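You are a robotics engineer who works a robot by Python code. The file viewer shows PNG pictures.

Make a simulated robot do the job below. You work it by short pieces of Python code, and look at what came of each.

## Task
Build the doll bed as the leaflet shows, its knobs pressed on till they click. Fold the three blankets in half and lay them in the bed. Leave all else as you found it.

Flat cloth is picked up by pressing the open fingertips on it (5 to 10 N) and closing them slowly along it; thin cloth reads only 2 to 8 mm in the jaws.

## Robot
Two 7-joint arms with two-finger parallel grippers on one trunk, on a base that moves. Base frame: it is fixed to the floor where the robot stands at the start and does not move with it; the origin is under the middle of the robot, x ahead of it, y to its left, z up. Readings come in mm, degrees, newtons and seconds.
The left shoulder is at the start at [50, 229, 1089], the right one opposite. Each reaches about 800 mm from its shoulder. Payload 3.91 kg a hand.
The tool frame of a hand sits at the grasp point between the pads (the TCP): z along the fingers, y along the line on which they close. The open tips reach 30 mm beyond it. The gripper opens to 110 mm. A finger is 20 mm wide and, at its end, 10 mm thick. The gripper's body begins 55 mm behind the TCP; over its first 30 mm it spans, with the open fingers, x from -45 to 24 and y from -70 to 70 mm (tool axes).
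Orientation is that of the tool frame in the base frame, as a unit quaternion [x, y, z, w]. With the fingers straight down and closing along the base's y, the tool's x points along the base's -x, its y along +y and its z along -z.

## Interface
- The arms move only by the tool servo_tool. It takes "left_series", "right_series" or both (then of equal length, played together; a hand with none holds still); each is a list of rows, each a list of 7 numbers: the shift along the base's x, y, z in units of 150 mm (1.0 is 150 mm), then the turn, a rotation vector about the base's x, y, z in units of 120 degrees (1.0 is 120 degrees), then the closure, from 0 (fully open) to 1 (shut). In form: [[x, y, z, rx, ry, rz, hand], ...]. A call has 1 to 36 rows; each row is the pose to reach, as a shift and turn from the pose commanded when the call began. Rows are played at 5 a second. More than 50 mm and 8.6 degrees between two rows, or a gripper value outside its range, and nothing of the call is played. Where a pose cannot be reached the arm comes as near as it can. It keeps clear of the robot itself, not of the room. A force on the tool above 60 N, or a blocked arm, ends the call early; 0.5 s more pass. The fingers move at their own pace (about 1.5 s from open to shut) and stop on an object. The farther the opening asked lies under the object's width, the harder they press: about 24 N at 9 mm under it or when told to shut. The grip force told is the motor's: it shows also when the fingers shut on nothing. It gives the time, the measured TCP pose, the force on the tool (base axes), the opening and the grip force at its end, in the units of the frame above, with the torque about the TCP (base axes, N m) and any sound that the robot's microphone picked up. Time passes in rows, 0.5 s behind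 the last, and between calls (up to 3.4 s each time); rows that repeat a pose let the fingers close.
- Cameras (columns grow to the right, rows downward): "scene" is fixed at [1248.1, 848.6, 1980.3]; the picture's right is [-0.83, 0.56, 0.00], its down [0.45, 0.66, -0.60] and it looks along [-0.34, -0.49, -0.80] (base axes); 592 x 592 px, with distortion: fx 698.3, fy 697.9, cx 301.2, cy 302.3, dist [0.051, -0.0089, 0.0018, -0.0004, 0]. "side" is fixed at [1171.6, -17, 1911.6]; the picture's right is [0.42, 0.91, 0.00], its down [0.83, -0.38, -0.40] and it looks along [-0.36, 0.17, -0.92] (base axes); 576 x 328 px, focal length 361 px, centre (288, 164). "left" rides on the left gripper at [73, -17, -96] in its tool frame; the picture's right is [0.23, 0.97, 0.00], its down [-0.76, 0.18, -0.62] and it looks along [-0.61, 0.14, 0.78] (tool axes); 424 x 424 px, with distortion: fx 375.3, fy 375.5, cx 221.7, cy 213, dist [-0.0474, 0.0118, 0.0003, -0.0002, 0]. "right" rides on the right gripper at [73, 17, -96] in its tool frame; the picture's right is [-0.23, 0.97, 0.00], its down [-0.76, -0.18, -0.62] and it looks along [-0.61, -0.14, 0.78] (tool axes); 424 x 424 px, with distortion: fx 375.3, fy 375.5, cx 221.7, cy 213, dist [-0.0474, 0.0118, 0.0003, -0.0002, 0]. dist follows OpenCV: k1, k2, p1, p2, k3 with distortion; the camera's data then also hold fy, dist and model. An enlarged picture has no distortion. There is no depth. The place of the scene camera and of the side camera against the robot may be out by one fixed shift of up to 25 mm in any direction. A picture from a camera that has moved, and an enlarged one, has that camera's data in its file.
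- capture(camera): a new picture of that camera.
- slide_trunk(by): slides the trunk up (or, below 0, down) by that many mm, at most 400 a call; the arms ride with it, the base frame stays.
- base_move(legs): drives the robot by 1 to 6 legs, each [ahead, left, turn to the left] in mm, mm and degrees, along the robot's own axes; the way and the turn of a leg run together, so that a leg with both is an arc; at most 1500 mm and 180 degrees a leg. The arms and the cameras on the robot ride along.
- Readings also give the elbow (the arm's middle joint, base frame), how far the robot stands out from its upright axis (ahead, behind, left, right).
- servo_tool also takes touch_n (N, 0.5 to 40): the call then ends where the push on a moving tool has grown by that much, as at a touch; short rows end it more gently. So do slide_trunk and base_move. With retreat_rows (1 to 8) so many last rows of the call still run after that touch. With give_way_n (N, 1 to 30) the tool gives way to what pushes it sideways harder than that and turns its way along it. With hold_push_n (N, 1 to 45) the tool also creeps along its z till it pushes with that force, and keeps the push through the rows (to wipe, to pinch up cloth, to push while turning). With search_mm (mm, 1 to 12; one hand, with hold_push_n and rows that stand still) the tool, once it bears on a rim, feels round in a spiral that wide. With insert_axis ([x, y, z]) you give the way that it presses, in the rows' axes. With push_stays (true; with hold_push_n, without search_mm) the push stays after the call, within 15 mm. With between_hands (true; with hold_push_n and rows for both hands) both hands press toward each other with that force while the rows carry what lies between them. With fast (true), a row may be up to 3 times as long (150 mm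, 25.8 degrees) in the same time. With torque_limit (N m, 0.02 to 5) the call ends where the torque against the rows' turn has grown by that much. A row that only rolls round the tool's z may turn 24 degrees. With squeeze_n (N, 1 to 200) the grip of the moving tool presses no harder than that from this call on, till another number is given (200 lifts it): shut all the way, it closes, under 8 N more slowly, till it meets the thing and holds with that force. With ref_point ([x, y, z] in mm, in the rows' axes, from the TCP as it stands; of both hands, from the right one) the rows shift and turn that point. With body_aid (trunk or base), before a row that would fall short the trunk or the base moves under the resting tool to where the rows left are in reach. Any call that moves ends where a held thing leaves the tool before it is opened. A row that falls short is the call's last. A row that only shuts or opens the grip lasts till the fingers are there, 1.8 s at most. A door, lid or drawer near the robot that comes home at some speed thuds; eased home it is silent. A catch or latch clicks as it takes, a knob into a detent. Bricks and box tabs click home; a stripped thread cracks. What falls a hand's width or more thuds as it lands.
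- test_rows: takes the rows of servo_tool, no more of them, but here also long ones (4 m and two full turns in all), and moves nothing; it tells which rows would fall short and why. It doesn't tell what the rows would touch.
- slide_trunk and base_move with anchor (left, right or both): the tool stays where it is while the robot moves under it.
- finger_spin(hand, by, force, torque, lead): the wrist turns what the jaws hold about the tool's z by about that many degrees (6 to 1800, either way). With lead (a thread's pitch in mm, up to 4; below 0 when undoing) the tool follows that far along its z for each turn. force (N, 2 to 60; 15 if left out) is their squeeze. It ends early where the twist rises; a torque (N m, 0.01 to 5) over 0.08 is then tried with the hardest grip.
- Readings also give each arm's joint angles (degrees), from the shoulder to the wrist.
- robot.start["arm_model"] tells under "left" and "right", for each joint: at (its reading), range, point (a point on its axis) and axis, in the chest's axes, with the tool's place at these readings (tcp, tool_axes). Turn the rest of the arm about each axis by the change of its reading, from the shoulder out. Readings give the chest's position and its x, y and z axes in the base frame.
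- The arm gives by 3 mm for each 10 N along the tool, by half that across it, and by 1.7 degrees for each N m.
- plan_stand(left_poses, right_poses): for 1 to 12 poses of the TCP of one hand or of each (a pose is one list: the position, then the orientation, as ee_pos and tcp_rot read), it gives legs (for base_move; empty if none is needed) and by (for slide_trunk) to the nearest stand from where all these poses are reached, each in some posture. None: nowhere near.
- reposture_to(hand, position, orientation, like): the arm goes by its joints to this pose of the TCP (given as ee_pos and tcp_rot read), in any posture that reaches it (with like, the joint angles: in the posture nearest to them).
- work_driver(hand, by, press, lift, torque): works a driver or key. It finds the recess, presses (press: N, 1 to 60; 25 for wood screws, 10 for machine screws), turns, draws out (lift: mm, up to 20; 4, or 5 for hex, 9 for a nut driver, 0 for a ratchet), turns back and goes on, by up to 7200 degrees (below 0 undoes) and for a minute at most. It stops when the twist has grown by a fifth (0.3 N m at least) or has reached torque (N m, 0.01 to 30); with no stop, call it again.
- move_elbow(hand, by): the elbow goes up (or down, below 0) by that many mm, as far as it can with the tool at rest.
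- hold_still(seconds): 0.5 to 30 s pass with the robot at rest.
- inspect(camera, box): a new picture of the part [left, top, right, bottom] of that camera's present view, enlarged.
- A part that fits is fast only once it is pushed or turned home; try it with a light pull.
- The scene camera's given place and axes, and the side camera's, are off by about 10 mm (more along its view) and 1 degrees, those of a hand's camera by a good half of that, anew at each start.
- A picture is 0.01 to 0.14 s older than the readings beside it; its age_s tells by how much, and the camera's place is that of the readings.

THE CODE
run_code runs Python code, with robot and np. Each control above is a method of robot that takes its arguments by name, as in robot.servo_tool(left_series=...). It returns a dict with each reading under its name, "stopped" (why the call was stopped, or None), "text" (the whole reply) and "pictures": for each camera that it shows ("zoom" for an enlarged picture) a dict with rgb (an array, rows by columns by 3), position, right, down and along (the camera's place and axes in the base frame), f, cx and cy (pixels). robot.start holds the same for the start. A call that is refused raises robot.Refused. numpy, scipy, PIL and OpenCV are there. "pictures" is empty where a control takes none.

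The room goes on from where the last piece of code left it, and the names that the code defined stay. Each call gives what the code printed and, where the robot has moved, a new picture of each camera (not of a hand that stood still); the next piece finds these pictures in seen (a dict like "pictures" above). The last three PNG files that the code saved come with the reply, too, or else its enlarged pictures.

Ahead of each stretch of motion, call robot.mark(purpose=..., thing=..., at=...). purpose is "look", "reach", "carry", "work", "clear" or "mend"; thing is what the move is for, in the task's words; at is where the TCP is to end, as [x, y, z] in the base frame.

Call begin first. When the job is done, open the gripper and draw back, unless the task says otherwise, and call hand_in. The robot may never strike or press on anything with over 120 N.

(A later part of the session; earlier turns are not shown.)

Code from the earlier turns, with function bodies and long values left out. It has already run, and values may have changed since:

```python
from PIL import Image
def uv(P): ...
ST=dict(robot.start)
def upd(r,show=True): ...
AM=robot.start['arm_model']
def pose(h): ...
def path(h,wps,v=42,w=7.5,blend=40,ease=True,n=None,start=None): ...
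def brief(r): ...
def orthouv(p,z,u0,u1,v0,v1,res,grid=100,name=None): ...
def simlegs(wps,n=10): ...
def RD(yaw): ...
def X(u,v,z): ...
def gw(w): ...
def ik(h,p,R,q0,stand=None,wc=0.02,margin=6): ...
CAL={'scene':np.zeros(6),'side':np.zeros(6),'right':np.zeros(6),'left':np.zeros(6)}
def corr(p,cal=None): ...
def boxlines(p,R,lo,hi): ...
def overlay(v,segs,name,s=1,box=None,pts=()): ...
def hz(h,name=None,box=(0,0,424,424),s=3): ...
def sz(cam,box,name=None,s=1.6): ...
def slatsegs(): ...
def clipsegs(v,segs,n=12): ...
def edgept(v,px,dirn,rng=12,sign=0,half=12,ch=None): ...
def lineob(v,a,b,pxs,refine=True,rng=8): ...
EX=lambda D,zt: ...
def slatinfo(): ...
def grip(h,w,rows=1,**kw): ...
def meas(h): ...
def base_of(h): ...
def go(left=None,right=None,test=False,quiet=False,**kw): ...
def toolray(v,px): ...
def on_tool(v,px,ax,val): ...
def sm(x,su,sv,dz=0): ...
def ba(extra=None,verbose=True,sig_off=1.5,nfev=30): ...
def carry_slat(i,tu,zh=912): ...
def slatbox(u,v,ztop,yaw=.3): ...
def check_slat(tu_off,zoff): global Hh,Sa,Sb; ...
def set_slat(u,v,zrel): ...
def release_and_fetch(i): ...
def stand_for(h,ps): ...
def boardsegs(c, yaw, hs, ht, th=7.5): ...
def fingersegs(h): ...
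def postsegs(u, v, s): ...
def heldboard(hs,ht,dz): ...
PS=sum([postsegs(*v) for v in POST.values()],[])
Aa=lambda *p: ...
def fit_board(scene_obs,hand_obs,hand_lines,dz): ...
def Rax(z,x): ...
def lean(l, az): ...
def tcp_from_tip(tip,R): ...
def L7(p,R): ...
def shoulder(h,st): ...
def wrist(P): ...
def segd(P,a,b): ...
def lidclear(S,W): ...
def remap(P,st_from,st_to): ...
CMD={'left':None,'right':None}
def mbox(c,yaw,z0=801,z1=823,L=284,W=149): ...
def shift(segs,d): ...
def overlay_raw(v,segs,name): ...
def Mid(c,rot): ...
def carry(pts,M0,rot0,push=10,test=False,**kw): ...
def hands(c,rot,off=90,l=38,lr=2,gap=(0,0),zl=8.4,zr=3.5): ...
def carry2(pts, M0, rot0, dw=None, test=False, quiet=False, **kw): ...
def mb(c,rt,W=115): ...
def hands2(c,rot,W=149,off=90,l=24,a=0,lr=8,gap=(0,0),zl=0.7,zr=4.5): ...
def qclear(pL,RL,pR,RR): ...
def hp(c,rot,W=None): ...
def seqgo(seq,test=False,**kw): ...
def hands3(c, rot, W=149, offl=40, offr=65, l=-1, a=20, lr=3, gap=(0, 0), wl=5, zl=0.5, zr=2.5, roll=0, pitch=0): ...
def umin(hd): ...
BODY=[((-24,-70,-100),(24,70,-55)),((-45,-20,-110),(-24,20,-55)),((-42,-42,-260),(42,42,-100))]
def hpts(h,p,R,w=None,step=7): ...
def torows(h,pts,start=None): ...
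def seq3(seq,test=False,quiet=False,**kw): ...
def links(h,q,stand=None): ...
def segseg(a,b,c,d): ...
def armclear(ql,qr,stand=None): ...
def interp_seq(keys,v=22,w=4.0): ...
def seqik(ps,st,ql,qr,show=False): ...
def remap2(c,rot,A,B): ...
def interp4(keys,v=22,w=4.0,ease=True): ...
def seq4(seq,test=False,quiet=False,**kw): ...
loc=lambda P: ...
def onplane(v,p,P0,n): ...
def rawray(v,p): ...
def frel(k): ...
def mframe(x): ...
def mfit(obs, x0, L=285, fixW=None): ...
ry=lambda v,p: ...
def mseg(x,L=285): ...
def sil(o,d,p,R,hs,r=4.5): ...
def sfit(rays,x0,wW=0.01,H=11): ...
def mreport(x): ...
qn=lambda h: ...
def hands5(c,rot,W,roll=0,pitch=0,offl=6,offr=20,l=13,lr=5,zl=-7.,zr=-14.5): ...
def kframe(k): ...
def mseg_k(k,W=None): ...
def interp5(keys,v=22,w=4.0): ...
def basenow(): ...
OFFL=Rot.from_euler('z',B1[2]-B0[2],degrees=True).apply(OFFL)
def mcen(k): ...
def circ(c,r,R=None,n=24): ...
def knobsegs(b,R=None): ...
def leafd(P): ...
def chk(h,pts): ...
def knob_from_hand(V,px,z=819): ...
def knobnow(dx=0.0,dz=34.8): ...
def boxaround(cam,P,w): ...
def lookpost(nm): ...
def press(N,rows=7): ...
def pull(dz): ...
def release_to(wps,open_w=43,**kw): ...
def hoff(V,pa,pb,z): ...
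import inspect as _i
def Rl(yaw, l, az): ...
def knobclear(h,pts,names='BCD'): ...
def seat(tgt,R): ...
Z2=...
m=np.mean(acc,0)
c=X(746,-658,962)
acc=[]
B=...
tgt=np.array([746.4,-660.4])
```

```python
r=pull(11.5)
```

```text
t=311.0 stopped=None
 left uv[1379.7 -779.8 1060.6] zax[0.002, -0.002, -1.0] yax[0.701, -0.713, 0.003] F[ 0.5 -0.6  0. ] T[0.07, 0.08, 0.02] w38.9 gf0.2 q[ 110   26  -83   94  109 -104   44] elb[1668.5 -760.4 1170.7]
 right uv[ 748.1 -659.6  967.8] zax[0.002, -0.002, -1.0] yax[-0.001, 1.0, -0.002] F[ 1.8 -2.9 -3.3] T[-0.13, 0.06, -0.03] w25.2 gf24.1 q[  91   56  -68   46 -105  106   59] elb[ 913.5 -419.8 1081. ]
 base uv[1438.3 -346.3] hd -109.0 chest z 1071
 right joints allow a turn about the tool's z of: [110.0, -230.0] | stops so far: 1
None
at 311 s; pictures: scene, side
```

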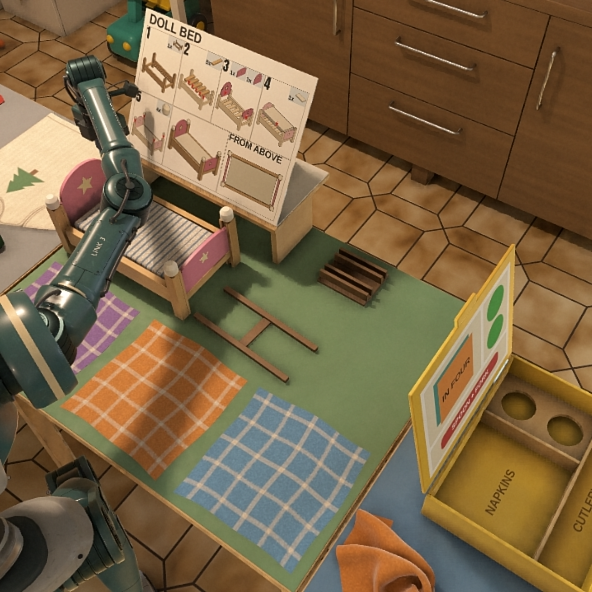

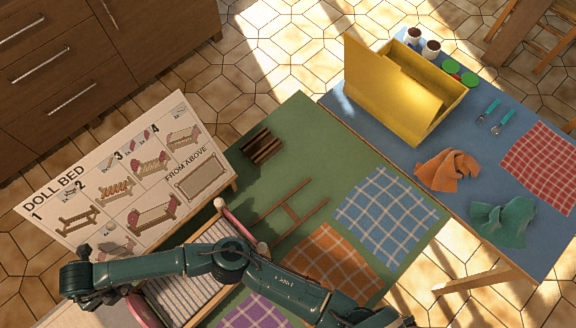

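```python
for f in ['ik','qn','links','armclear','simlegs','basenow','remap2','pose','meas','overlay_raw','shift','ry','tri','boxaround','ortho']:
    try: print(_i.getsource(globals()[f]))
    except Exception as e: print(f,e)
print(OFFL, BODY, CAL.keys())
print({k:v for k,v in ST.items() if k not in('text',)})
```

```text
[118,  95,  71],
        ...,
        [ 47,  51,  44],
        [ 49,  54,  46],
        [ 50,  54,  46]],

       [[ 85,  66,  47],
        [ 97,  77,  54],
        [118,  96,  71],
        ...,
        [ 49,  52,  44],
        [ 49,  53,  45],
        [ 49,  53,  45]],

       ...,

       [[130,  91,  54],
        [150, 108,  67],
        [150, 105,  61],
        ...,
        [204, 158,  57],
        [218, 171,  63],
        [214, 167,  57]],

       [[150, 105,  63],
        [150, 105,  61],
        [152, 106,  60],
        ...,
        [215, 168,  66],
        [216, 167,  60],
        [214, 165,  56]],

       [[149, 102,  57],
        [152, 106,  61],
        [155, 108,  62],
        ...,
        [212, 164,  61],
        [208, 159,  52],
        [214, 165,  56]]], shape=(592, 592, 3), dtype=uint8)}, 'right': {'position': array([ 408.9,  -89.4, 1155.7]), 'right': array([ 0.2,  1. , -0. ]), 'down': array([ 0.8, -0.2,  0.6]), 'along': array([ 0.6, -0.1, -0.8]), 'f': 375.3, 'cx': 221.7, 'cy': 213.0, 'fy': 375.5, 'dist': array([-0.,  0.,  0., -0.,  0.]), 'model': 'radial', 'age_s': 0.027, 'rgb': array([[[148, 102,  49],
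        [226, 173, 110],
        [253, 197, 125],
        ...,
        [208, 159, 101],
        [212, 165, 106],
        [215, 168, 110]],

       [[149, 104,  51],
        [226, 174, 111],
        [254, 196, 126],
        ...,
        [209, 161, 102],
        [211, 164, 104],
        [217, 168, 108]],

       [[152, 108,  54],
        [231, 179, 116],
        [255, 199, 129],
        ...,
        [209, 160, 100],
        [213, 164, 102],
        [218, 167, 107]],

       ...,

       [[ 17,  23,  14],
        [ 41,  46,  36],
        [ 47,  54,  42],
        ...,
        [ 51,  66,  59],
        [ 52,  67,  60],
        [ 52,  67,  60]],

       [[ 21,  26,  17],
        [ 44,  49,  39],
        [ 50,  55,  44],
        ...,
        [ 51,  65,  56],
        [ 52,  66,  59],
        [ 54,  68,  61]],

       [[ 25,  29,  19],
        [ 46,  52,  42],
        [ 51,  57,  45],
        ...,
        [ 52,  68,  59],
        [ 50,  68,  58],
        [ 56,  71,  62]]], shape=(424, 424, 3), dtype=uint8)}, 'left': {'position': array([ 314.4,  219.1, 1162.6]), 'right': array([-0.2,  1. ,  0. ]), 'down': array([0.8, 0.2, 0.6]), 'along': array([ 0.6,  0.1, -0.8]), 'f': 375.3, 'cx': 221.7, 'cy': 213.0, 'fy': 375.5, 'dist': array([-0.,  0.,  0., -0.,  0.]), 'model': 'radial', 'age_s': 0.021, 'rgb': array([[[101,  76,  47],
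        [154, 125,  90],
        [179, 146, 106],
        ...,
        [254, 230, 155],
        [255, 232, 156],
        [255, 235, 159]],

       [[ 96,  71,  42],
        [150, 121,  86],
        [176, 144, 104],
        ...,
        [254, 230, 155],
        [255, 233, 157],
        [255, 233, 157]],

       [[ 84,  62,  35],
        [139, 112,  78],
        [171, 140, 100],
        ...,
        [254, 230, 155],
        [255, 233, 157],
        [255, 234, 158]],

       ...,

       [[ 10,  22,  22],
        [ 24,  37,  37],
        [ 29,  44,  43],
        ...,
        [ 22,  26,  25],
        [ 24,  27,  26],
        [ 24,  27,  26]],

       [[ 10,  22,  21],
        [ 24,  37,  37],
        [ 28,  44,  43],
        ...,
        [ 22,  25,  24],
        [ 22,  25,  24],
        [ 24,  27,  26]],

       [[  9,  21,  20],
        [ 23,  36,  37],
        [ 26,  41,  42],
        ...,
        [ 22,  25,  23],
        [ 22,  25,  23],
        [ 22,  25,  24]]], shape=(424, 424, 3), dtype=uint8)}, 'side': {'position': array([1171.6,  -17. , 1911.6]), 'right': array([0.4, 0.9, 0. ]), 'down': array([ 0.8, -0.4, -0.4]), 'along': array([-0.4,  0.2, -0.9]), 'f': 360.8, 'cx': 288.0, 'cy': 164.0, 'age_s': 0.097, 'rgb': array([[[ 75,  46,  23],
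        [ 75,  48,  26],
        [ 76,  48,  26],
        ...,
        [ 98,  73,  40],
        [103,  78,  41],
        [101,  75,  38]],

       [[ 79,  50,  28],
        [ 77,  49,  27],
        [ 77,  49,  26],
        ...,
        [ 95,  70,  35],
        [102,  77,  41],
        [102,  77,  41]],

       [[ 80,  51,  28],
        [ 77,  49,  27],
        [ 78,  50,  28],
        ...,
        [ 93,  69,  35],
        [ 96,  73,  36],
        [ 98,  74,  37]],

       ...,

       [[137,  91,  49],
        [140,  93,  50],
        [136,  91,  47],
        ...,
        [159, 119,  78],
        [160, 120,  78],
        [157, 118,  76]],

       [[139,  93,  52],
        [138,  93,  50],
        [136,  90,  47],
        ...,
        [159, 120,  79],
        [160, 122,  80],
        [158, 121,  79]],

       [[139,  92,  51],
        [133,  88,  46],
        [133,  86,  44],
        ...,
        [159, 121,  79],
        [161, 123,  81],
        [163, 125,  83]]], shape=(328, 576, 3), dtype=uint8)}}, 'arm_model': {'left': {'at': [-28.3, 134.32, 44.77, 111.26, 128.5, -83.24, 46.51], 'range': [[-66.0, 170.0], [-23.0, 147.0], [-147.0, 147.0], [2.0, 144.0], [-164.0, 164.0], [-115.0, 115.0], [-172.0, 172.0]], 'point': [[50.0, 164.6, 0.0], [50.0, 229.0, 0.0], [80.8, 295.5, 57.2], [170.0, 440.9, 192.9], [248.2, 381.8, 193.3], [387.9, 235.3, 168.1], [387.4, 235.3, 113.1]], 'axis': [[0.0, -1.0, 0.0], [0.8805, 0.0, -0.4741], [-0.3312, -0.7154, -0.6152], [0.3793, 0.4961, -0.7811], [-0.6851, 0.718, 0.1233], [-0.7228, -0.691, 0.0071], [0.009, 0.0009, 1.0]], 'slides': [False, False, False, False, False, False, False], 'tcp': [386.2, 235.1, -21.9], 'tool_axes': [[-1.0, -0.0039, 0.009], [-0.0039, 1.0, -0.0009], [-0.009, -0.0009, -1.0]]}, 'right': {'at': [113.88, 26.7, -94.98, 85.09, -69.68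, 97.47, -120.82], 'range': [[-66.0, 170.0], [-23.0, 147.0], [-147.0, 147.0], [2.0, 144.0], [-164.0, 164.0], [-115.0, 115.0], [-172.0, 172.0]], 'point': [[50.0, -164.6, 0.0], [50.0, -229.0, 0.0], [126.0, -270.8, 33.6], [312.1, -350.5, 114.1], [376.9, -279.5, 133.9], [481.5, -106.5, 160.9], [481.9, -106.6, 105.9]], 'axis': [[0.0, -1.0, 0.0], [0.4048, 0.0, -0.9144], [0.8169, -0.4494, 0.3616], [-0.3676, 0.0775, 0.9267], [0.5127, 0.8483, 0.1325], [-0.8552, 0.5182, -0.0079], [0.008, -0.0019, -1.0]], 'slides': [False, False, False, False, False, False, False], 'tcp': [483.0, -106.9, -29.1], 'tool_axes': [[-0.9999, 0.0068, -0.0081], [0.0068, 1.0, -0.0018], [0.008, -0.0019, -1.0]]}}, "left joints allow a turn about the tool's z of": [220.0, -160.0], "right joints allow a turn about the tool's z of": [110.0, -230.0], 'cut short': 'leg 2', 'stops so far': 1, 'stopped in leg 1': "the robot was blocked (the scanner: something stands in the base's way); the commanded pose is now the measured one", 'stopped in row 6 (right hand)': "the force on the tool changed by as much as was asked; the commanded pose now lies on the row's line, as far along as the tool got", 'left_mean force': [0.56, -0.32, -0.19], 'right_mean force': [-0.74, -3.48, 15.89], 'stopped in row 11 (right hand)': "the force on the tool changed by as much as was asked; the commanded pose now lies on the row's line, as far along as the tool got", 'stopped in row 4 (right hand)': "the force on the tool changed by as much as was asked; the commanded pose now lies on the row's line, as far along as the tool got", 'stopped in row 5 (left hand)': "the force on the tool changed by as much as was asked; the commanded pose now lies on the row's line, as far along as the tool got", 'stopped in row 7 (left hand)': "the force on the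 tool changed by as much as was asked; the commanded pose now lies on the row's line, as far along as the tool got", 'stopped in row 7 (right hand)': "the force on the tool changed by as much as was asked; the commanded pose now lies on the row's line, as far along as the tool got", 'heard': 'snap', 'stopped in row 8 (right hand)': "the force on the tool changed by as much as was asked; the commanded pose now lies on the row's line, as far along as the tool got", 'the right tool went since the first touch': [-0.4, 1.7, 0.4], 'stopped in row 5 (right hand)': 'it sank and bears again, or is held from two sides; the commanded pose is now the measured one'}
at 311 s; pictures: none, as the robot has not moved
```

```python
V1=sz('scene',(0,230,380,592),None,2.5)
orthouv(corr(V1),803,900,1260,-700,200,0.7,grid=50,name='a.png')
V2=sz('side',(190,140,480,328),None,2.5)
orthouv(corr(V2),803,900,1260,-700,200,0.7,grid=50,name='b.png')
```

```text
at 311 s; pictures: a.png, b.png
```

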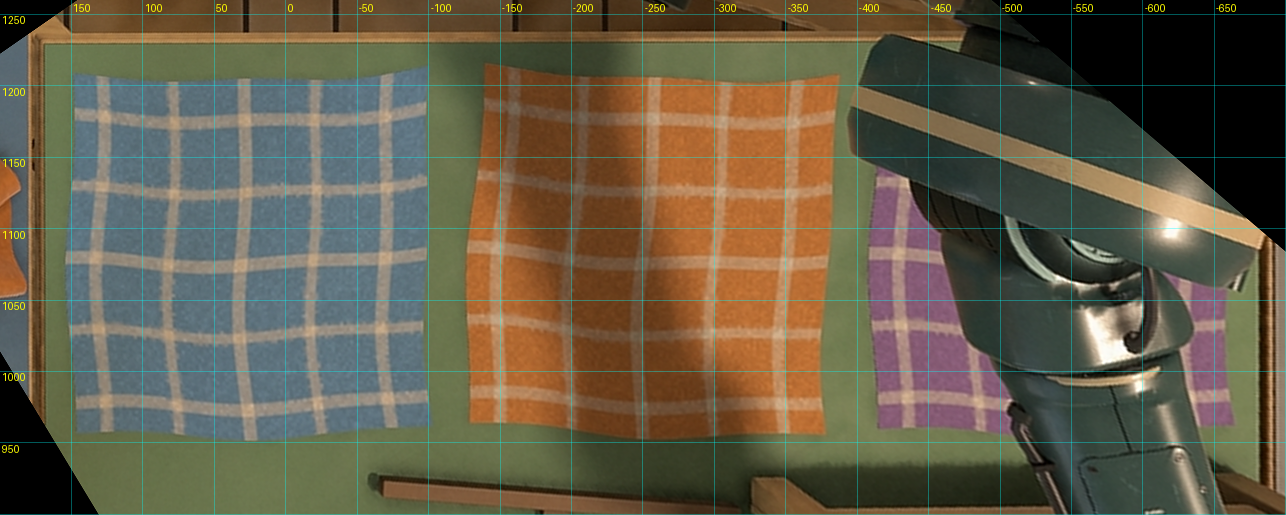

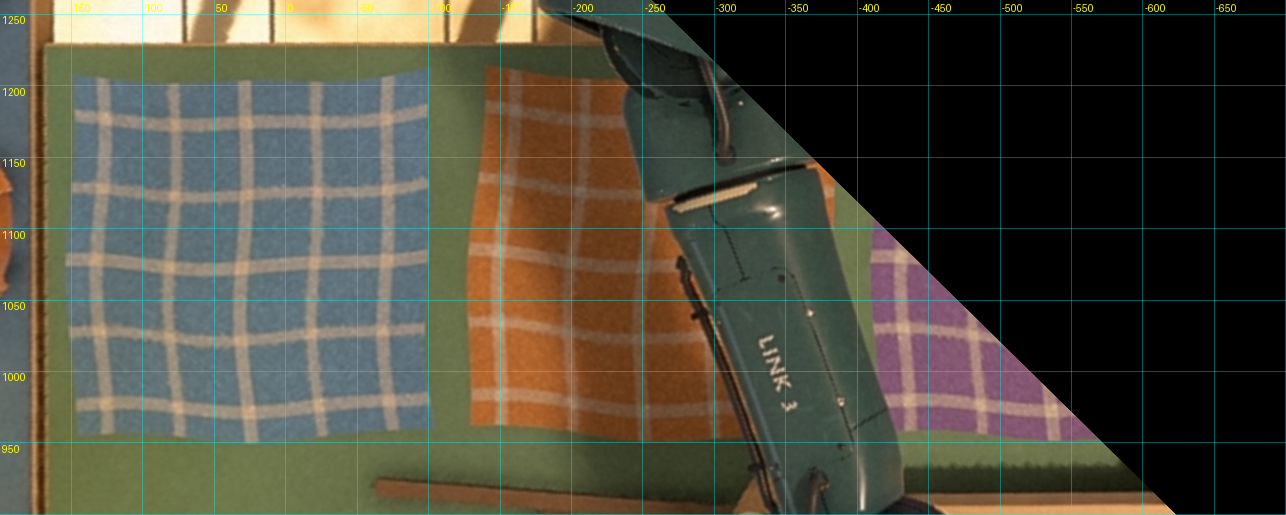

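```python
BL={'purple':(1083,-537),'orange':(1083,-253),'blue':(1081,26)}
VB=-493;DV=90
def seq(h,name,yaw):
    s=1 if h=='right' else -1;u,v=BL[name]
    return [(X(u,v+s*DV,900),RD(yaw)),(X(u,v+s*DV,830),RD(yaw)),(X(u,v+s*DV,980),Rl(yaw,0,0)),(X(1000,VB+s*DV,1060),Rl(yaw,10,0)),(X(775,VB+s*DV,1050),Rl(yaw,15,0)),(X(830,VB+s*DV,975),Rl(yaw,22,0)),(X(895,VB+s*DV,920),Rl(yaw,30,0))]
def run(h,name,yaw,stand,q0,sl=slice(None)):
    out=[];q=np.array(q0,float)
    for p_,R_ in seq(h,name,yaw)[sl]:
        q,e,el=ik(h,p_,R_,q,stand);out.append((q,e,el))
    return out
def marg(h,q):
    rg=np.array(AM[h]['range']);return float(np.min(np.minimum(q-rg[:,0],rg[:,1]-q)))
st=(1420,-365,-171,1200)
for nm in('purple','orange'):
  for h,yaw in(('right',-90),('left',-90),('left',90)):
    print(nm,h,yaw)
    for q,e,el in run(h,nm,yaw,st,qn(h)): print('  ',np.round(q).astype(int),round(e,1),el)
```

```text
purple right -90
   [  40    5  -61  103 -139  115  172] 7.4 [1128.1 -172.2  969.5]
   [  38    7  -68   98 -141  104  172] 0.0 [1136.5 -157.   961.1]
   [  52    6  -60  104 -125  115  172] 47.3 [1085.4 -170.1 1016.3]
   [  71   15  -61  104 -114  115  172] 23.1 [1037.7 -127.9 1111.3]
   [ 94   6 -92  49 -98  82 142] 0.0 [1027.  -181.2 1222.8]
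   [  71   14  -70   76 -131   90  155] 0.0 [1037.8 -138.4 1109.3]
   [  59   17  -72   94 -149   92  166] 0.0 [1065.4 -114.1 1048.9]
purple left -90
   [ 70  54 -89 119  73 -83 147] 0.0 [1261.1 -865.3 1133.2]
   [ 51  51 -78 113  61 -82 142] 0.0 [1277.7 -850.4 1070.6]
   [  93   56 -100  123   88  -83  149] 0.0 [1255.5 -870.4 1206.7]
   [ 112   41 -107  111   95  -77  149] 0.0 [1209.2 -823.7 1284.4]
   [ 97  10 -99  42  94 -76 113] 0.0 [1108.5 -680.8 1232.4]
   [  92   25 -103   75   80  -63  135] 0.0 [1139.3 -757.5 1207.9]
   [ 73  37 -89  97  50 -66 149] 0.0 [1187.1 -806.2 1126.1]
purple left 90
   [  81   54 -102  119   76  -76  -31] 0.0 [1249.8 -865.1 1166.1]
   [  74   50 -106  113   68  -69  -31] 0.0 [1241.8 -854.5 1135.6]
   [  98   55 -105  123   89  -80  -31] 0.0 [1254.  -868.9 1220.8]
   [ 107   42 -102  111   93  -80  -31] 0.0 [1206.9 -827.3 1267.7]
   [ 96  10 -96  42  92 -77 -67] 0.0 [1108.2 -681.1 1228.3]
   [  91   26 -100   75   78  -64  -45] 0.0 [1140.  -758.8 1200.1]
   [  84   36 -103   97   55  -59  -25] 0.0 [1175.6 -804.3 1167.7]
orange right -90
   [  39   67  -60  134 -115   90  161] 0.0 [1198.8  114.3 1100.7]
   [  16   58  -45  127 -130   90  153] 0.0 [1234.3   96.5 1034.9]
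   [ 56  70 -61 138 -99  96 164] 0.0 [1184.5  118.5 1140.1]
   [  71   15  -61  104 -114  115  172] 23.1 [1037.7 -127.9 1111.3]
   [ 94   6 -92  49 -98  82 142] 0.0 [1027.  -181.2 1222.8]
   [  71   14  -70   76 -131   90  155] 0.0 [1037.8 -138.4 1109.3]
   [  59   17  -72   94 -149   92  166] 0.0 [1065.4 -114.1 1048.9]
orange left -90
   [ 117  -18 -135   99  120  -38  172] 0.0 [1127.2 -532.8 1318.9]
   [ 107  -23 -143   92  118  -33  172] 4.5 [1116.3 -511.  1267.8]
   [ 128  -13 -128  102  130  -45  166] 0.0 [1152.  -554.1 1372.6]
   [ 118   40 -115  111   99  -72  148] 0.0 [1212.6 -815.9 1309.1]
   [  98   10 -103   42   98  -74  113] 0.0 [1108.8 -679.6 1237.9]
   [  95   25 -107   75   82  -60  136] 0.0 [1138.4 -755.  1218.4]
   [ 67  36 -80  97  47 -70 145] 0.0 [1194.4 -802.9 1100.1]
orange left 90
   [  79    2 -100   99   78  -81    0] 0.0 [1104.5 -638.8 1138.8]
   [  66    2 -100   93   66  -81   -5] 0.0 [1125.4 -635.8 1072.9]
   [ 93   2 -98 102  91 -82   1] 0.0 [1098.8 -640.1 1212.8]
   [ 107   42 -102  111   93  -80  -31] 0.0 [1206.8 -827.3 1267.4]
   [ 96  10 -96  42  92 -77 -67] 0.0 [1108.2 -681.1 1228.2]
   [  91   26 -100   75   78  -64  -45] 0.0 [1140.  -758.8 1200. ]
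   [  84   36 -103   97   55  -59  -25] 0.0 [1175.6 -804.4 1167.5]
at 311 s; pictures: none, as the robot has not moved
```

```python
import itertools,time
def evalstand(st,nm,yr=90,yl=90,sl=slice(None),verbose=False):
    q0r=np.array([90,40,-100,100,-90,80,-20 if yr==90 else 150]);q0l=np.array([90,40,-100,100,80,-80,-30 if yl==90 else 150])
    Rr=run('right',nm,yr,st,q0r,sl);Ll=run('left',nm,yl,st,q0l,sl)
    e=max(max(x[1] for x in Rr),max(x[1] for x in Ll))
    m=min(min(marg('right',x[0]) for x in Rr),min(marg('left',x[0]) for x in Ll))
    c=min(min(armclear(a[0],b[0],st)) for a,b in zip(Ll,Rr))
    if verbose:
        for a,b in zip(Ll,Rr): print('  L',np.round(a[0]).astype(int),round(a[1],1),a[2],' R',np.round(b[0]).astype(int),round(b[1],1),b[2],armclear(a[0],b[0],st))
    return round(e,1),round(m),c
t0=time.time()
for st in [(1420,-365,-171,1200),(1420,-365,-171,1260),(1420,-365,-180,1260),(1420,-330,-171,1260),(1420,-300,-165,1260),(1420,-365,-165,1260)]:
    print(st,[evalstand(st,nm) for nm in('purple','orange')])
print(time.time()-t0)
print(robot.start['text'][:1500])
```

```text
(1420, -365, -171, 1200) [(np.float64(0.0), 21, 180), (np.float64(0.0), 6, 180)]
(1420, -365, -171, 1260) [(np.float64(0.0), 23, 180), (np.float64(0.0), 8, 180)]
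(1420, -365, -180, 1260) [(np.float64(0.0), 6, 180), (np.float64(0.0), 6, 180)]
(1420, -330, -171, 1260) [(np.float64(0.0), 21, 180), (np.float64(0.0), 9, 180)]
(1420, -300, -165, 1260) [(np.float64(0.0), 14, 180), (np.float64(0.0), 6, 180)]
(1420, -365, -165, 1260) [(np.float64(0.0), 16, 180), (np.float64(0.0), 4, 180)]
7.378840923309326
clock: 0.0
left_ee_pos: [386.2, 235.0, 1066.7]
left_tcp_rot: [-0.002, 1.0, -0.001, -0.004]
left_ft_force: [0.0, 0.0, 0.0]
left_wrist_torque: [0.0, 0.0, 0.0]
left_width: 109.9
left_grasp_force: 0.1
left_joint angles: [-28.3, 134.3, 44.8, 111.3, 128.5, -83.2, 46.5]
left_elbow: [170.0, 441.0, 1281.1]
right_ee_pos: [483.1, -107.0, 1059.4]
right_tcp_rot: [0.003, 1.0, -0.001, 0.004]
right_ft_force: [0.0, 0.0, 0.0]
right_wrist_torque: [0.0, 0.0, 0.0]
right_width: 109.9
right_grasp_force: 0.0
right_joint angles: [113.9, 26.7, -95.0, 85.1, -69.7, 97.5, -120.8]
right_elbow: [312.0, -351.0, 1203.0]
trunk travel left (down, up): [-309.0, 194.0]
robot x, y, heading: [-0.5, -2.7, 0.1]
stands out: [530.0, 300.0, 510.0, 410.0]
chest position: [0.2, -0.1, 1088.8]
chest axes: [[1.0, 0.0, 0.0], [0.0, 1.0, 0.0], [0.0, 0.0, 1.0]]
at 311 s; pictures: none, as the robot has not moved
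```

```python
st=(1420,-345,-171,1230)
for nm in('purple','orange'):
    print(nm,evalstand(st,nm,verbose=True))
for st in [(1420,-330,-180,1230),(1420,-300,-178,1230),(1420,-300,-185,1230),(1420,-260,-180,1230),(1420,-220,-180,1230)]:
    print(st,[evalstand(st,nm) for nm in('purple','orange')])
print('blue')
for st in [(1420,-345,160,1230),(1420,-300,160,1230),(1420,-250,165,1230),(1420,-200,170,1230),(1420,-150,175,1230),(1420,-120,180,1230),(1420,-200,160,1230),(1420,-150,165,1230)]:
    print(st,evalstand(st,'blue',sl=slice(0,3)))
```

```text
L [  81   55 -107  116   74  -71  -34] 0.0 [1256.8 -848.9 1194.4]  R [  75    7 -100   98 -107   81   13] 0.0 [1037.6 -154.8 1144.2] [180, 180, 180, 180]
  L [  73   51 -110  109   67  -63  -34] 0.0 [1245.  -835.8 1163.1]  R [  61    7  -97   90 -119   80    7] 0.0 [1064.4 -152.8 1079.4] [180, 180, 180, 180]
  L [  90   58 -102  122   83  -80  -35] 0.0 [1268.3 -857.2 1224.5]  R [ 88   7 -99 103 -94  81  15] 0.0 [1025.8 -155.6 1217.3] [180, 180, 180, 180]
  L [100  46 -99 112  88 -80 -33] 0.0 [1215.4 -821.  1268. ]  R [ 104   16 -102  103  -89   80    6] 0.0 [1032.5 -106.8 1298.6] [180, 180, 180, 180]
  L [ 93  12 -96  43  90 -74 -68] 0.0 [1110.7 -673.3 1241.7]  R [ 92   2 -94  44 -98  79 -38] 0.0 [1029.5 -183.5 1238.3] [180, 180, 180, 180]
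  L [  87   27 -100   74   76  -61  -47] 0.0 [1145.7 -746.9 1212. ]  R [  85   11  -97   71 -114   74  -16] 0.0 [1025.8 -133.7 1199.5] [180, 180, 180, 180]
  L [  79   38 -102   95   52  -56  -27] 0.0 [1185.5 -791.2 1178.2]  R [  82   13 -107   88 -129   72    6] 0.0 [1027.9 -121.2 1182.4] [180, 180, 180, 180]
purple (np.float64(0.0), 22, 180)
  L [  74    6 -101  100   72  -81   -2] 0.0 [1114.1 -637.3 1142.6]  R [  79   63 -110  131 -114   71   -8] 0.0 [1141.   113.3 1193.3] [180, 180, 180, 180]
  L [ 61   6 -99  92  61 -81  -8] 0.0 [1140.7 -632.2 1078.1]  R [  69   58 -112  122 -123   64   -7] 0.0 [1132.6   98.5 1159.9] [180, 180, 180, 180]
  L [ 88   6 -99 105  86 -81   0] 0.0 [1102.  -639.4 1216.5]  R [  90   67 -104  137 -101   80  -10] 0.0 [1152.   124.5 1224.8] [180, 180, 180, 180]
  L [100  46 -99 112  88 -80 -33] 0.0 [1215.4 -821.  1268.2]  R [ 104   16 -102  103  -89   80    6] 0.0 [1032.4 -106.7 1298.2] [180, 180, 180, 180]
  L [ 93  12 -96  43  90 -74 -68] 0.0 [1110.7 -673.3 1241.8]  R [ 92   2 -94  44 -98  79 -38] 0.0 [1029.5 -183.5 1238.2] [180, 180, 180, 180]
  L [  87   27 -100   74   76  -61  -47] 0.0 [1145.6 -746.8 1212.1]  R [  85   11  -97   71 -114   74  -16] 0.0 [1025.8 -133.7 1199.5] [180, 180, 180, 180]
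  L [  79   38 -102   95   52  -56  -27] 0.0 [1185.5 -791.2 1178.4]  R [  82   13 -107   88 -129   72    6] 0.0 [1027.9 -121.2 1182.3] [180, 180, 180, 180]
orange (np.float64(0.0), 7, 180)
(1420, -330, -180, 1230) [(np.float64(11.1), 0, 180), (np.float64(11.1), 0, 180)]
(1420, -300, -178, 1230) [(np.float64(17.5), 0, 180), (np.float64(17.5), 0, 180)]
(1420, -300, -185, 1230) [(np.float64(45.9), 0, 180), (np.float64(45.9), 0, 180)]
(1420, -260, -180, 1230) [(np.float64(46.3), 0, 180), (np.float64(46.3), 0, 180)]
(1420, -220, -180, 1230) [(np.float64(69.7), 0, 180), (np.float64(69.7), 0, 180)]
blue
(1420, -345, 160, 1230) (np.float64(0.0), 7, 180)
(1420, -300, 160, 1230) (np.float64(0.0), 17, 180)
(1420, -250, 165, 1230) (np.float64(0.0), 21, 180)
(1420, -200, 170, 1230) (np.float64(0.0), 25, 180)
(1420, -150, 175, 1230) (np.float64(0.0), 19, 180)
(1420, -120, 180, 1230) (np.float64(0.0), 14, 180)
(1420, -200, 160, 1230) (np.float64(0.0), 34, 180)
(1420, -150, 165, 1230) (np.float64(0.0), 28, 180)
at 311 s; pictures: none, as the robot has not moved
```

```python
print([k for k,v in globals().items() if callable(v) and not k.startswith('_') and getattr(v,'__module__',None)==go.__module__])
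print(ST['stands out'])
V=sz('scene',(0,330,262,592),'a.png',1.6)
V0=robot.start['pictures']['scene'];Image.fromarray(V0['rgb']).resize((1184,1184),Image.LANCZOS).save('b.png')
```

```text
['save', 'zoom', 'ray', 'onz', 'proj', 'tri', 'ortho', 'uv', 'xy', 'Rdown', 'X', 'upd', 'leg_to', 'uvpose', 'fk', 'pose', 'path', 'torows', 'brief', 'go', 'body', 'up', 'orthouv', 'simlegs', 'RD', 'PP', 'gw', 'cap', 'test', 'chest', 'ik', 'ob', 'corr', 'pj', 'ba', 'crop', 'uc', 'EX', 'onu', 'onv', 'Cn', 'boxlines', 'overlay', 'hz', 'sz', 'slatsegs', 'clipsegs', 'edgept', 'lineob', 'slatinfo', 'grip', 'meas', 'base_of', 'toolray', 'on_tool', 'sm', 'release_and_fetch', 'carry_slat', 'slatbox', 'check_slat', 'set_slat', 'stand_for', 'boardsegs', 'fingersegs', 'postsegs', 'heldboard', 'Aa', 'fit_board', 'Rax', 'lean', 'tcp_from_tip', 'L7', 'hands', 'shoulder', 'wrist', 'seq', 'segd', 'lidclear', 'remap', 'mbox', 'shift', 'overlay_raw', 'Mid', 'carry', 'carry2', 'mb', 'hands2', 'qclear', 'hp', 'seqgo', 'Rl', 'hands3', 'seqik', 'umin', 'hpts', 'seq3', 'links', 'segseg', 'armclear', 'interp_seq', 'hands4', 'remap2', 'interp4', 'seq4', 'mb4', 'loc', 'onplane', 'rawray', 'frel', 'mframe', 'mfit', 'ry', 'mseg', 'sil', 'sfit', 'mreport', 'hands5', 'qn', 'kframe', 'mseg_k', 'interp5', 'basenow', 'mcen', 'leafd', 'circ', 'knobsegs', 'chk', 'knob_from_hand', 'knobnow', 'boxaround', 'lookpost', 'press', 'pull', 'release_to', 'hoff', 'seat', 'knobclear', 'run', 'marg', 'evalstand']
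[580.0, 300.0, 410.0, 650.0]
at 311 s; pictures: a.png, b.png
```

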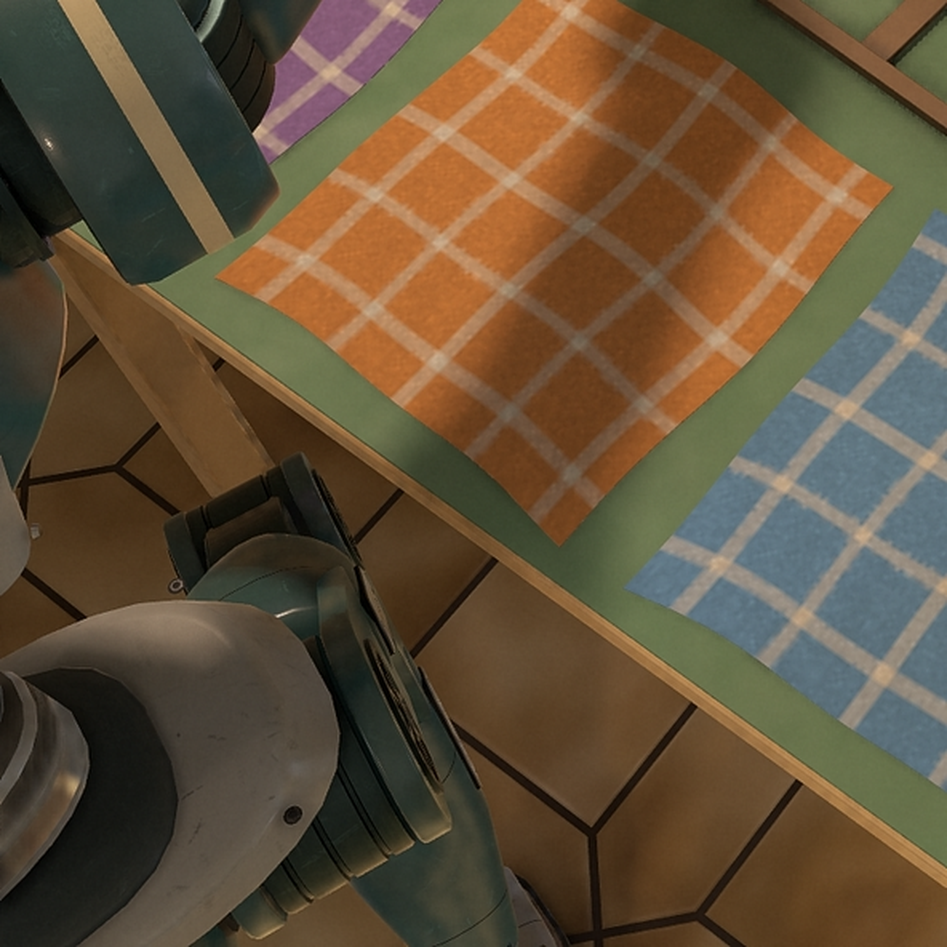

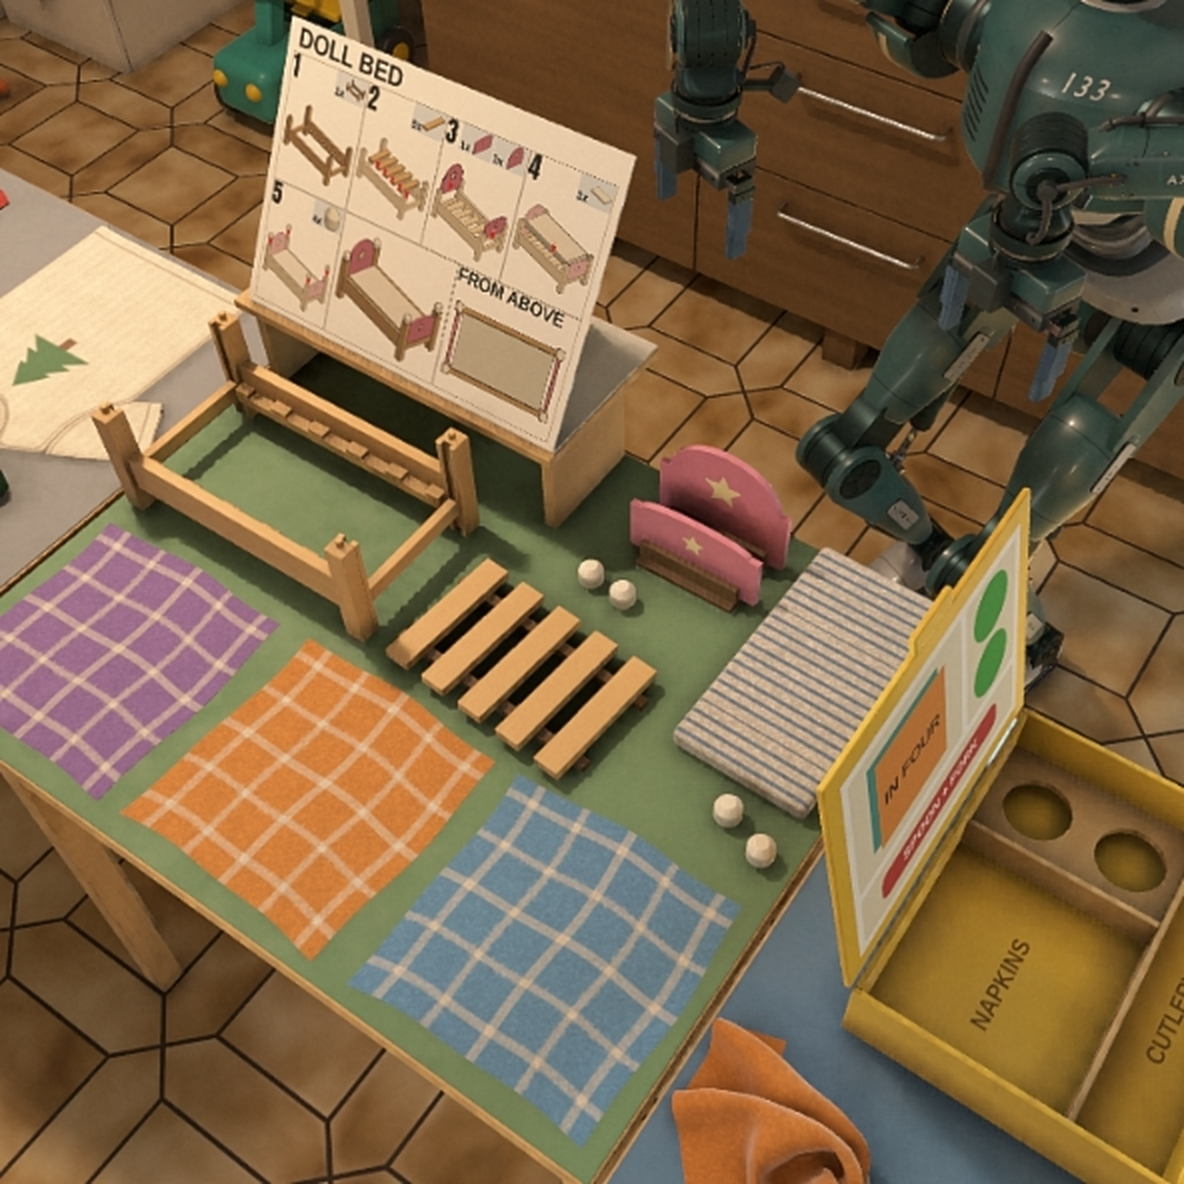

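```python
p,R=pose('right')
robot.mark(purpose='clear',thing='knob',at=[float(x) for x in p+[0,0,160]])
CMD['right']=(p+np.array([0,0,1.8]),R)
r=go(right=[(p,R,gw(50))],quiet=True);CMD['right']=None
print(r['right_width'],uv(r['right_ft_force']))
if r['right_width']>42:
    r=robot.slide_trunk(by=155);upd(r,False);brief(r)
```

```text
50.2 [ 0.1  0.2 -0.2]
t=314.6 stopped=None
 left uv[1380.  -780.  1214.4] zax[0.002, -0.002, -1.0] yax[0.701, -0.713, 0.003] F[ 0.7 -0.1 -0.2] T[-0.01, 0.08, 0.01] w38.9 gf0.1 q[ 110   26  -83   94  109 -104   45] elb[1669.4 -760.9 1326. ]
 right uv[ 747.5 -659.  1121.4] zax[-0.001, 0.004, -1.0] yax[-0.001, 1.0, 0.004] F[ 0.2  0.2 -0.1] T[-0.02, 0.02, 0.0] w50.2 gf0.1 q[  90   56  -68   46 -106  106   59] elb[ 913.4 -419.8 1235.2]
 base uv[1438.3 -346.3] hd -109.0 chest z 1227
 stops so far: 1
at 315 s; pictures: scene, right, left, side
```

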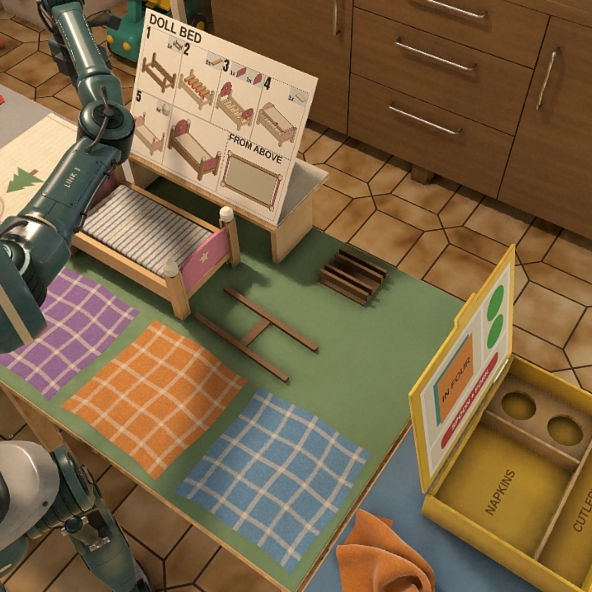

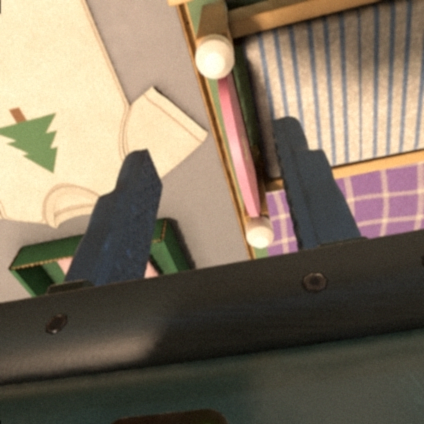

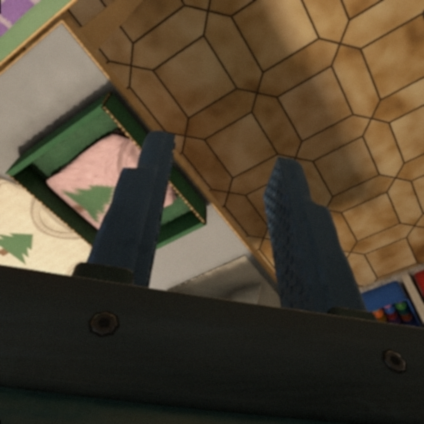

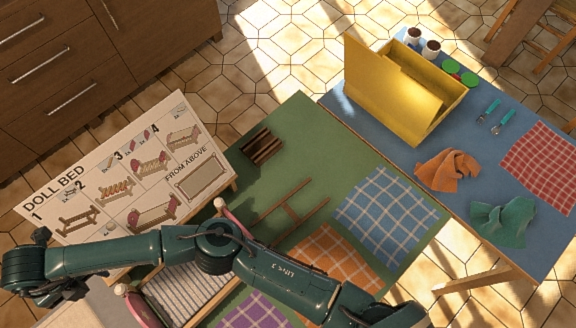

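```python
V1=sz('scene',(0,220,200,420),None,2.5)
orthouv(corr(V1),803,900,1260,-720,-360,0.5,grid=50,name='a.png')
SB=(1428,-295,160);SBED=(1420,-348,-171)
print(evalstand((*SB,1227),'blue',sl=slice(0,3),verbose=True))
b0=basenow();Bm=np.array([SB[0],SB[1],SB[2]-360])
W0=50
tg={}
for h,s in(('right',1),('left',-1)):
    c,rot=remap2((1081,26+s*DV),90,Bm,b0);tg[h]=(c,rot);print(h,c,rot)
def yawR(y0,y1,n): return [RD(y0+(y1-y0)*i/n) for i in range(1,n+1)]
pr,Rr=pose('right');pl,Rl_=pose('left')
TR=X(*tg['right'][0],1050);TL=X(*tg['left'][0],1050)
ptsR=path('right',[(pr+(TR-pr)*.5+[0,0,15],RD(70),gw(W0)),(TR,RD(140),gw(W0))],w=11,blend=60)
ptsL=path('left',[(TL,RD(tg['left'][1]),gw(W0))],n=len(ptsR))
print(len(ptsR),chk('right',ptsR))
r=go(left=ptsL,right=ptsR,test=True)
legs,tr=simlegs([SB]);print(legs);print(np.round(tr))
```

```text
L [ 74  -3 -96  77  75 -82  12] 0.0 [1037.4 -357.3 1139.4]  R [  84   51 -106   95  -96   69  -64] 0.0 [1340.6  222.8 1197.6] [180, 180, 180, 180]
  L [ 61  -5 -92  69  63 -80   7] 0.0 [1064.9 -358.2 1079.4]  R [  76   46 -108   88 -100   62  -64] 0.0 [1326.1  211.1 1165.9] [180, 180, 180, 180]
  L [ 87  -2 -97  82  88 -82  15] 0.0 [1024.2 -356.4 1210.4]  R [  91   54 -102  100  -91   79  -64] 0.0 [1353.4  229.3 1227.8] [180, 180, 180, 180]
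(np.float64(0.0), 18, 180)
right (np.float64(1033.4130887434699), np.float64(-700.4308785928705)) 181.0
left (np.float64(1213.3856738716202), np.float64(-697.2894454341595)) 181.0
15 105
15 every row is in reach
[[-14.249361547149096, -56.4980757408337, -91.0]]
[[1434. -343. -118.]
 [1430. -339. -127.]
 [1426. -334. -136.]
 [1424. -328. -145.]
 [1422. -323. -154.]
 [1422. -317. -164.]
 [1422. -311. -173.]
 [1423. -306. -182.]
 [1425. -300. -191.]
 [1428. -295. -200.]]
at 315 s; pictures: scene, side, a.png
```

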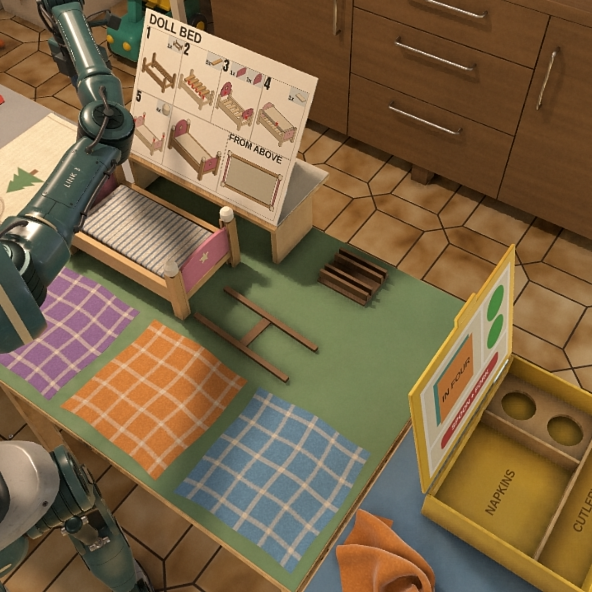

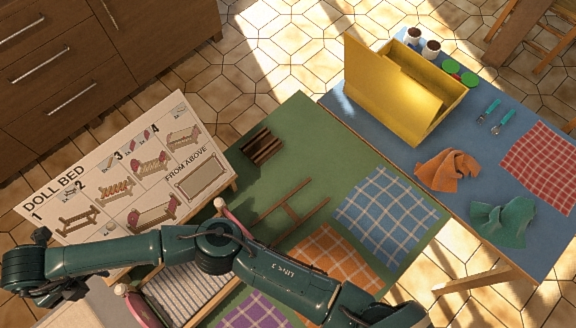

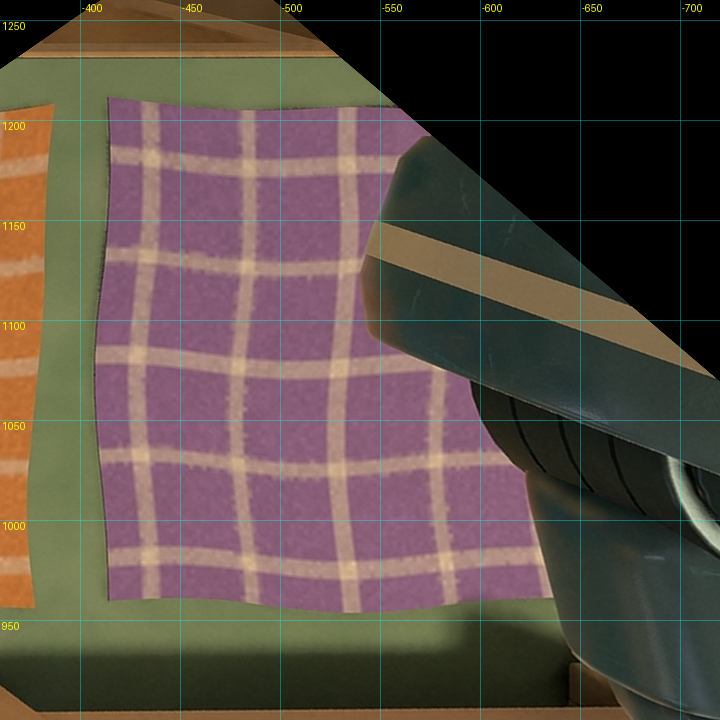

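```python
ptsR=path('right',[(pr+(TR-pr)*.5+[0,0,15],RD(65),gw(W0)),(TR,RD(130),gw(W0))],w=8,blend=60)
ptsL=path('left',[(TL,RD(tg['left'][1]),gw(W0))],n=len(ptsR))
robot.mark(purpose='reach',thing='blue blanket',at=[float(x) for x in X(1081,116,832)])
r=go(left=ptsL,right=ptsR,squeeze_n=200)
if not r['stopped']:
    legs,tr=simlegs([SB])
    r=robot.base_move(legs=legs);upd(r,False);brief(r)
```

```text
t=318.7 stopped=None
 left uv[1213.3 -696.5 1050.7] zax[0.001, -0.004, -1.0] yax[0.019, -1.0, 0.004] F[ 0.3 -0.4 -0.1] T[0.05, 0.04, 0.01] w50.9 gf0.1 q[ 94  -3 -91  82  94 -89  15] elb[1509.2 -748.3 1244.9]
 right uv[1033.8 -700.1 1050.7] zax[-0.004, 0.005, -1.0] yax[-0.766, -0.643, -0.0] F[-0.2  0.2  0. ] T[0.0, -0.01, -0.01] w50.2 gf0.1 q[ 78  54 -72 101 -95 100 -13] elb[ 918.  -427.9 1191.1]
 base uv[1438.3 -346.3] hd -109.0 chest z 1226
 left joints allow a turn about the tool's z of: [180.0, -160.0] | right joints allow a turn about the tool's z of: [180.0, -160.0] | stops so far: 1
t=323.0 stopped=None
 left uv[1078.5  -67.2 1051. ] zax[-0.003, -0.002, -1.0] yax[-1.0, -0.019, 0.003] F[-0.5 -0.5 -0.2] T[0.06, -0.05, 0.02] w50.9 gf0.0 q[ 94  -3 -91  82  94 -89  15] elb[1027.1 -362.1 1245. ]
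 right uv[1075.2  112.3 1051.1] zax[0.004, 0.003, -1.0] yax[-0.641, 0.768, -0.0] F[ 0.4  0.1 -0.2] T[-0.02, 0.04, -0.01] w50.2 gf0.0 q[ 78  54 -72 101 -95 100 -13] elb[1347.3  228.1 1190.9]
 base uv[1429.6 -293.6] hd -198.8 chest z 1226
 stops so far: 1
at 323 s; pictures: scene, right, left, side
```

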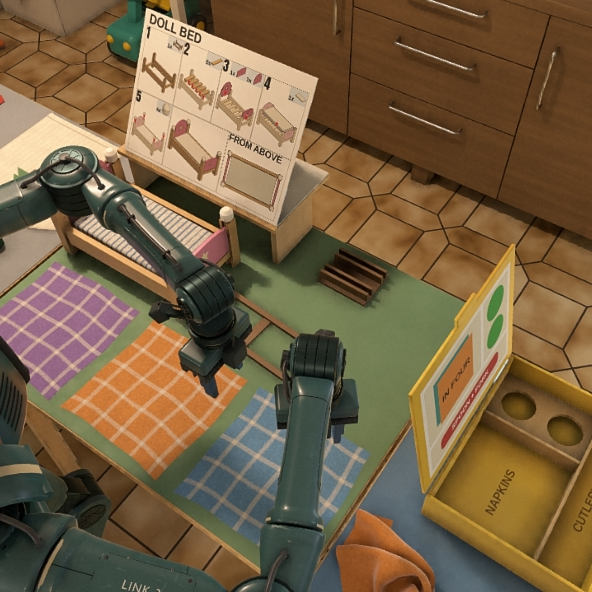

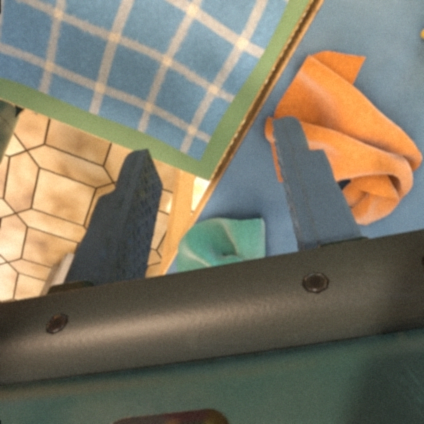

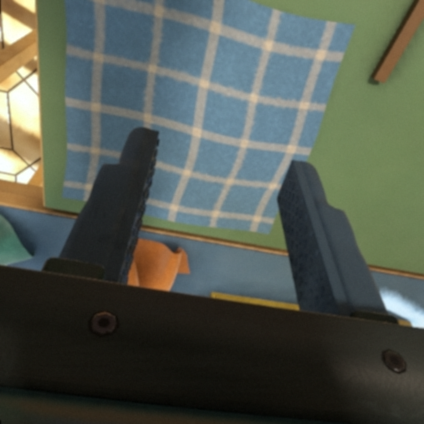

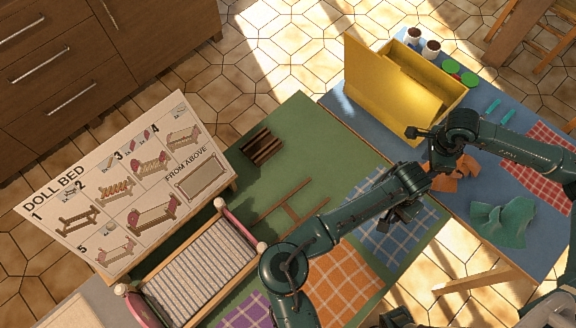

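```python
R90=RD(90)
PR=np.array([1082,118.]);PL=np.array([1083+4,-62-1.5])
ptsR=path('right',[(X(*PR,862),R90,gw(W0))],v=36,w=8)
ptsL=path('left',[(X(*PL,858.5),R90,gw(W0))],n=len(ptsR))
go(left=ptsL,right=ptsR,test=True)
robot.mark(purpose='reach',thing='blue blanket',at=[float(x) for x in X(*PR,832)])
r=go(left=ptsL,right=ptsR)
def plaid(u0,v0,z=803):
    return [(X(u0-125,v0+d,z),X(u0+125,v0+d,z)) for d in(-125,125)]+[(X(u0+d,v0-125,z),X(u0+d,v0+125,z)) for d in(-125,0,125)]
V=sz('scene',(150,330,390,570),None,1.8);overlay(V,fingersegs('left')+fingersegs('right')+plaid(1082,28),'a.png')
HR=hz('right',None,(0,0,424,424),2);overlay(HR,fingersegs('right')+plaid(1082,28),'b.png')
HL=hz('left',None,(0,0,424,424),2);overlay(HL,fingersegs('left')+plaid(1082,28),'c.png')
```

```text
8 every row is in reach
t=325.1 stopped=None
 left uv[1087.1  -63.6  857.8] zax[-0.002, -0.004, -1.0] yax[-1.0, -0.002, 0.002] F[ 0.1 -0.7 -0.2] T[0.06, 0.02, 0.02] w50.9 gf0.1 q[  75   -7 -105   72   79  -73   12] elb[1048.6 -346.5 1139. ]
 right uv[1082.   118.4  861.2] zax[0.006, 0.002, -1.0] yax[-1.0, -0.001, -0.006] F[ 0.3 -0.2  0.1] T[0.01, 0.05, -0.01] w50.2 gf0.1 q[  61   52  -82   93 -108   77  -67] elb[1354.3  215.8 1128. ]
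 base uv[1429.6 -293.6] hd -198.8 chest z 1225
 left joints allow a turn about the tool's z of: [180.0, -160.0] | right joints allow a turn about the tool's z of: [240.0, -100.0] | stops so far: 1
at 325 s; pictures: scene, right, left, side, a.png, b.png, c.png
```

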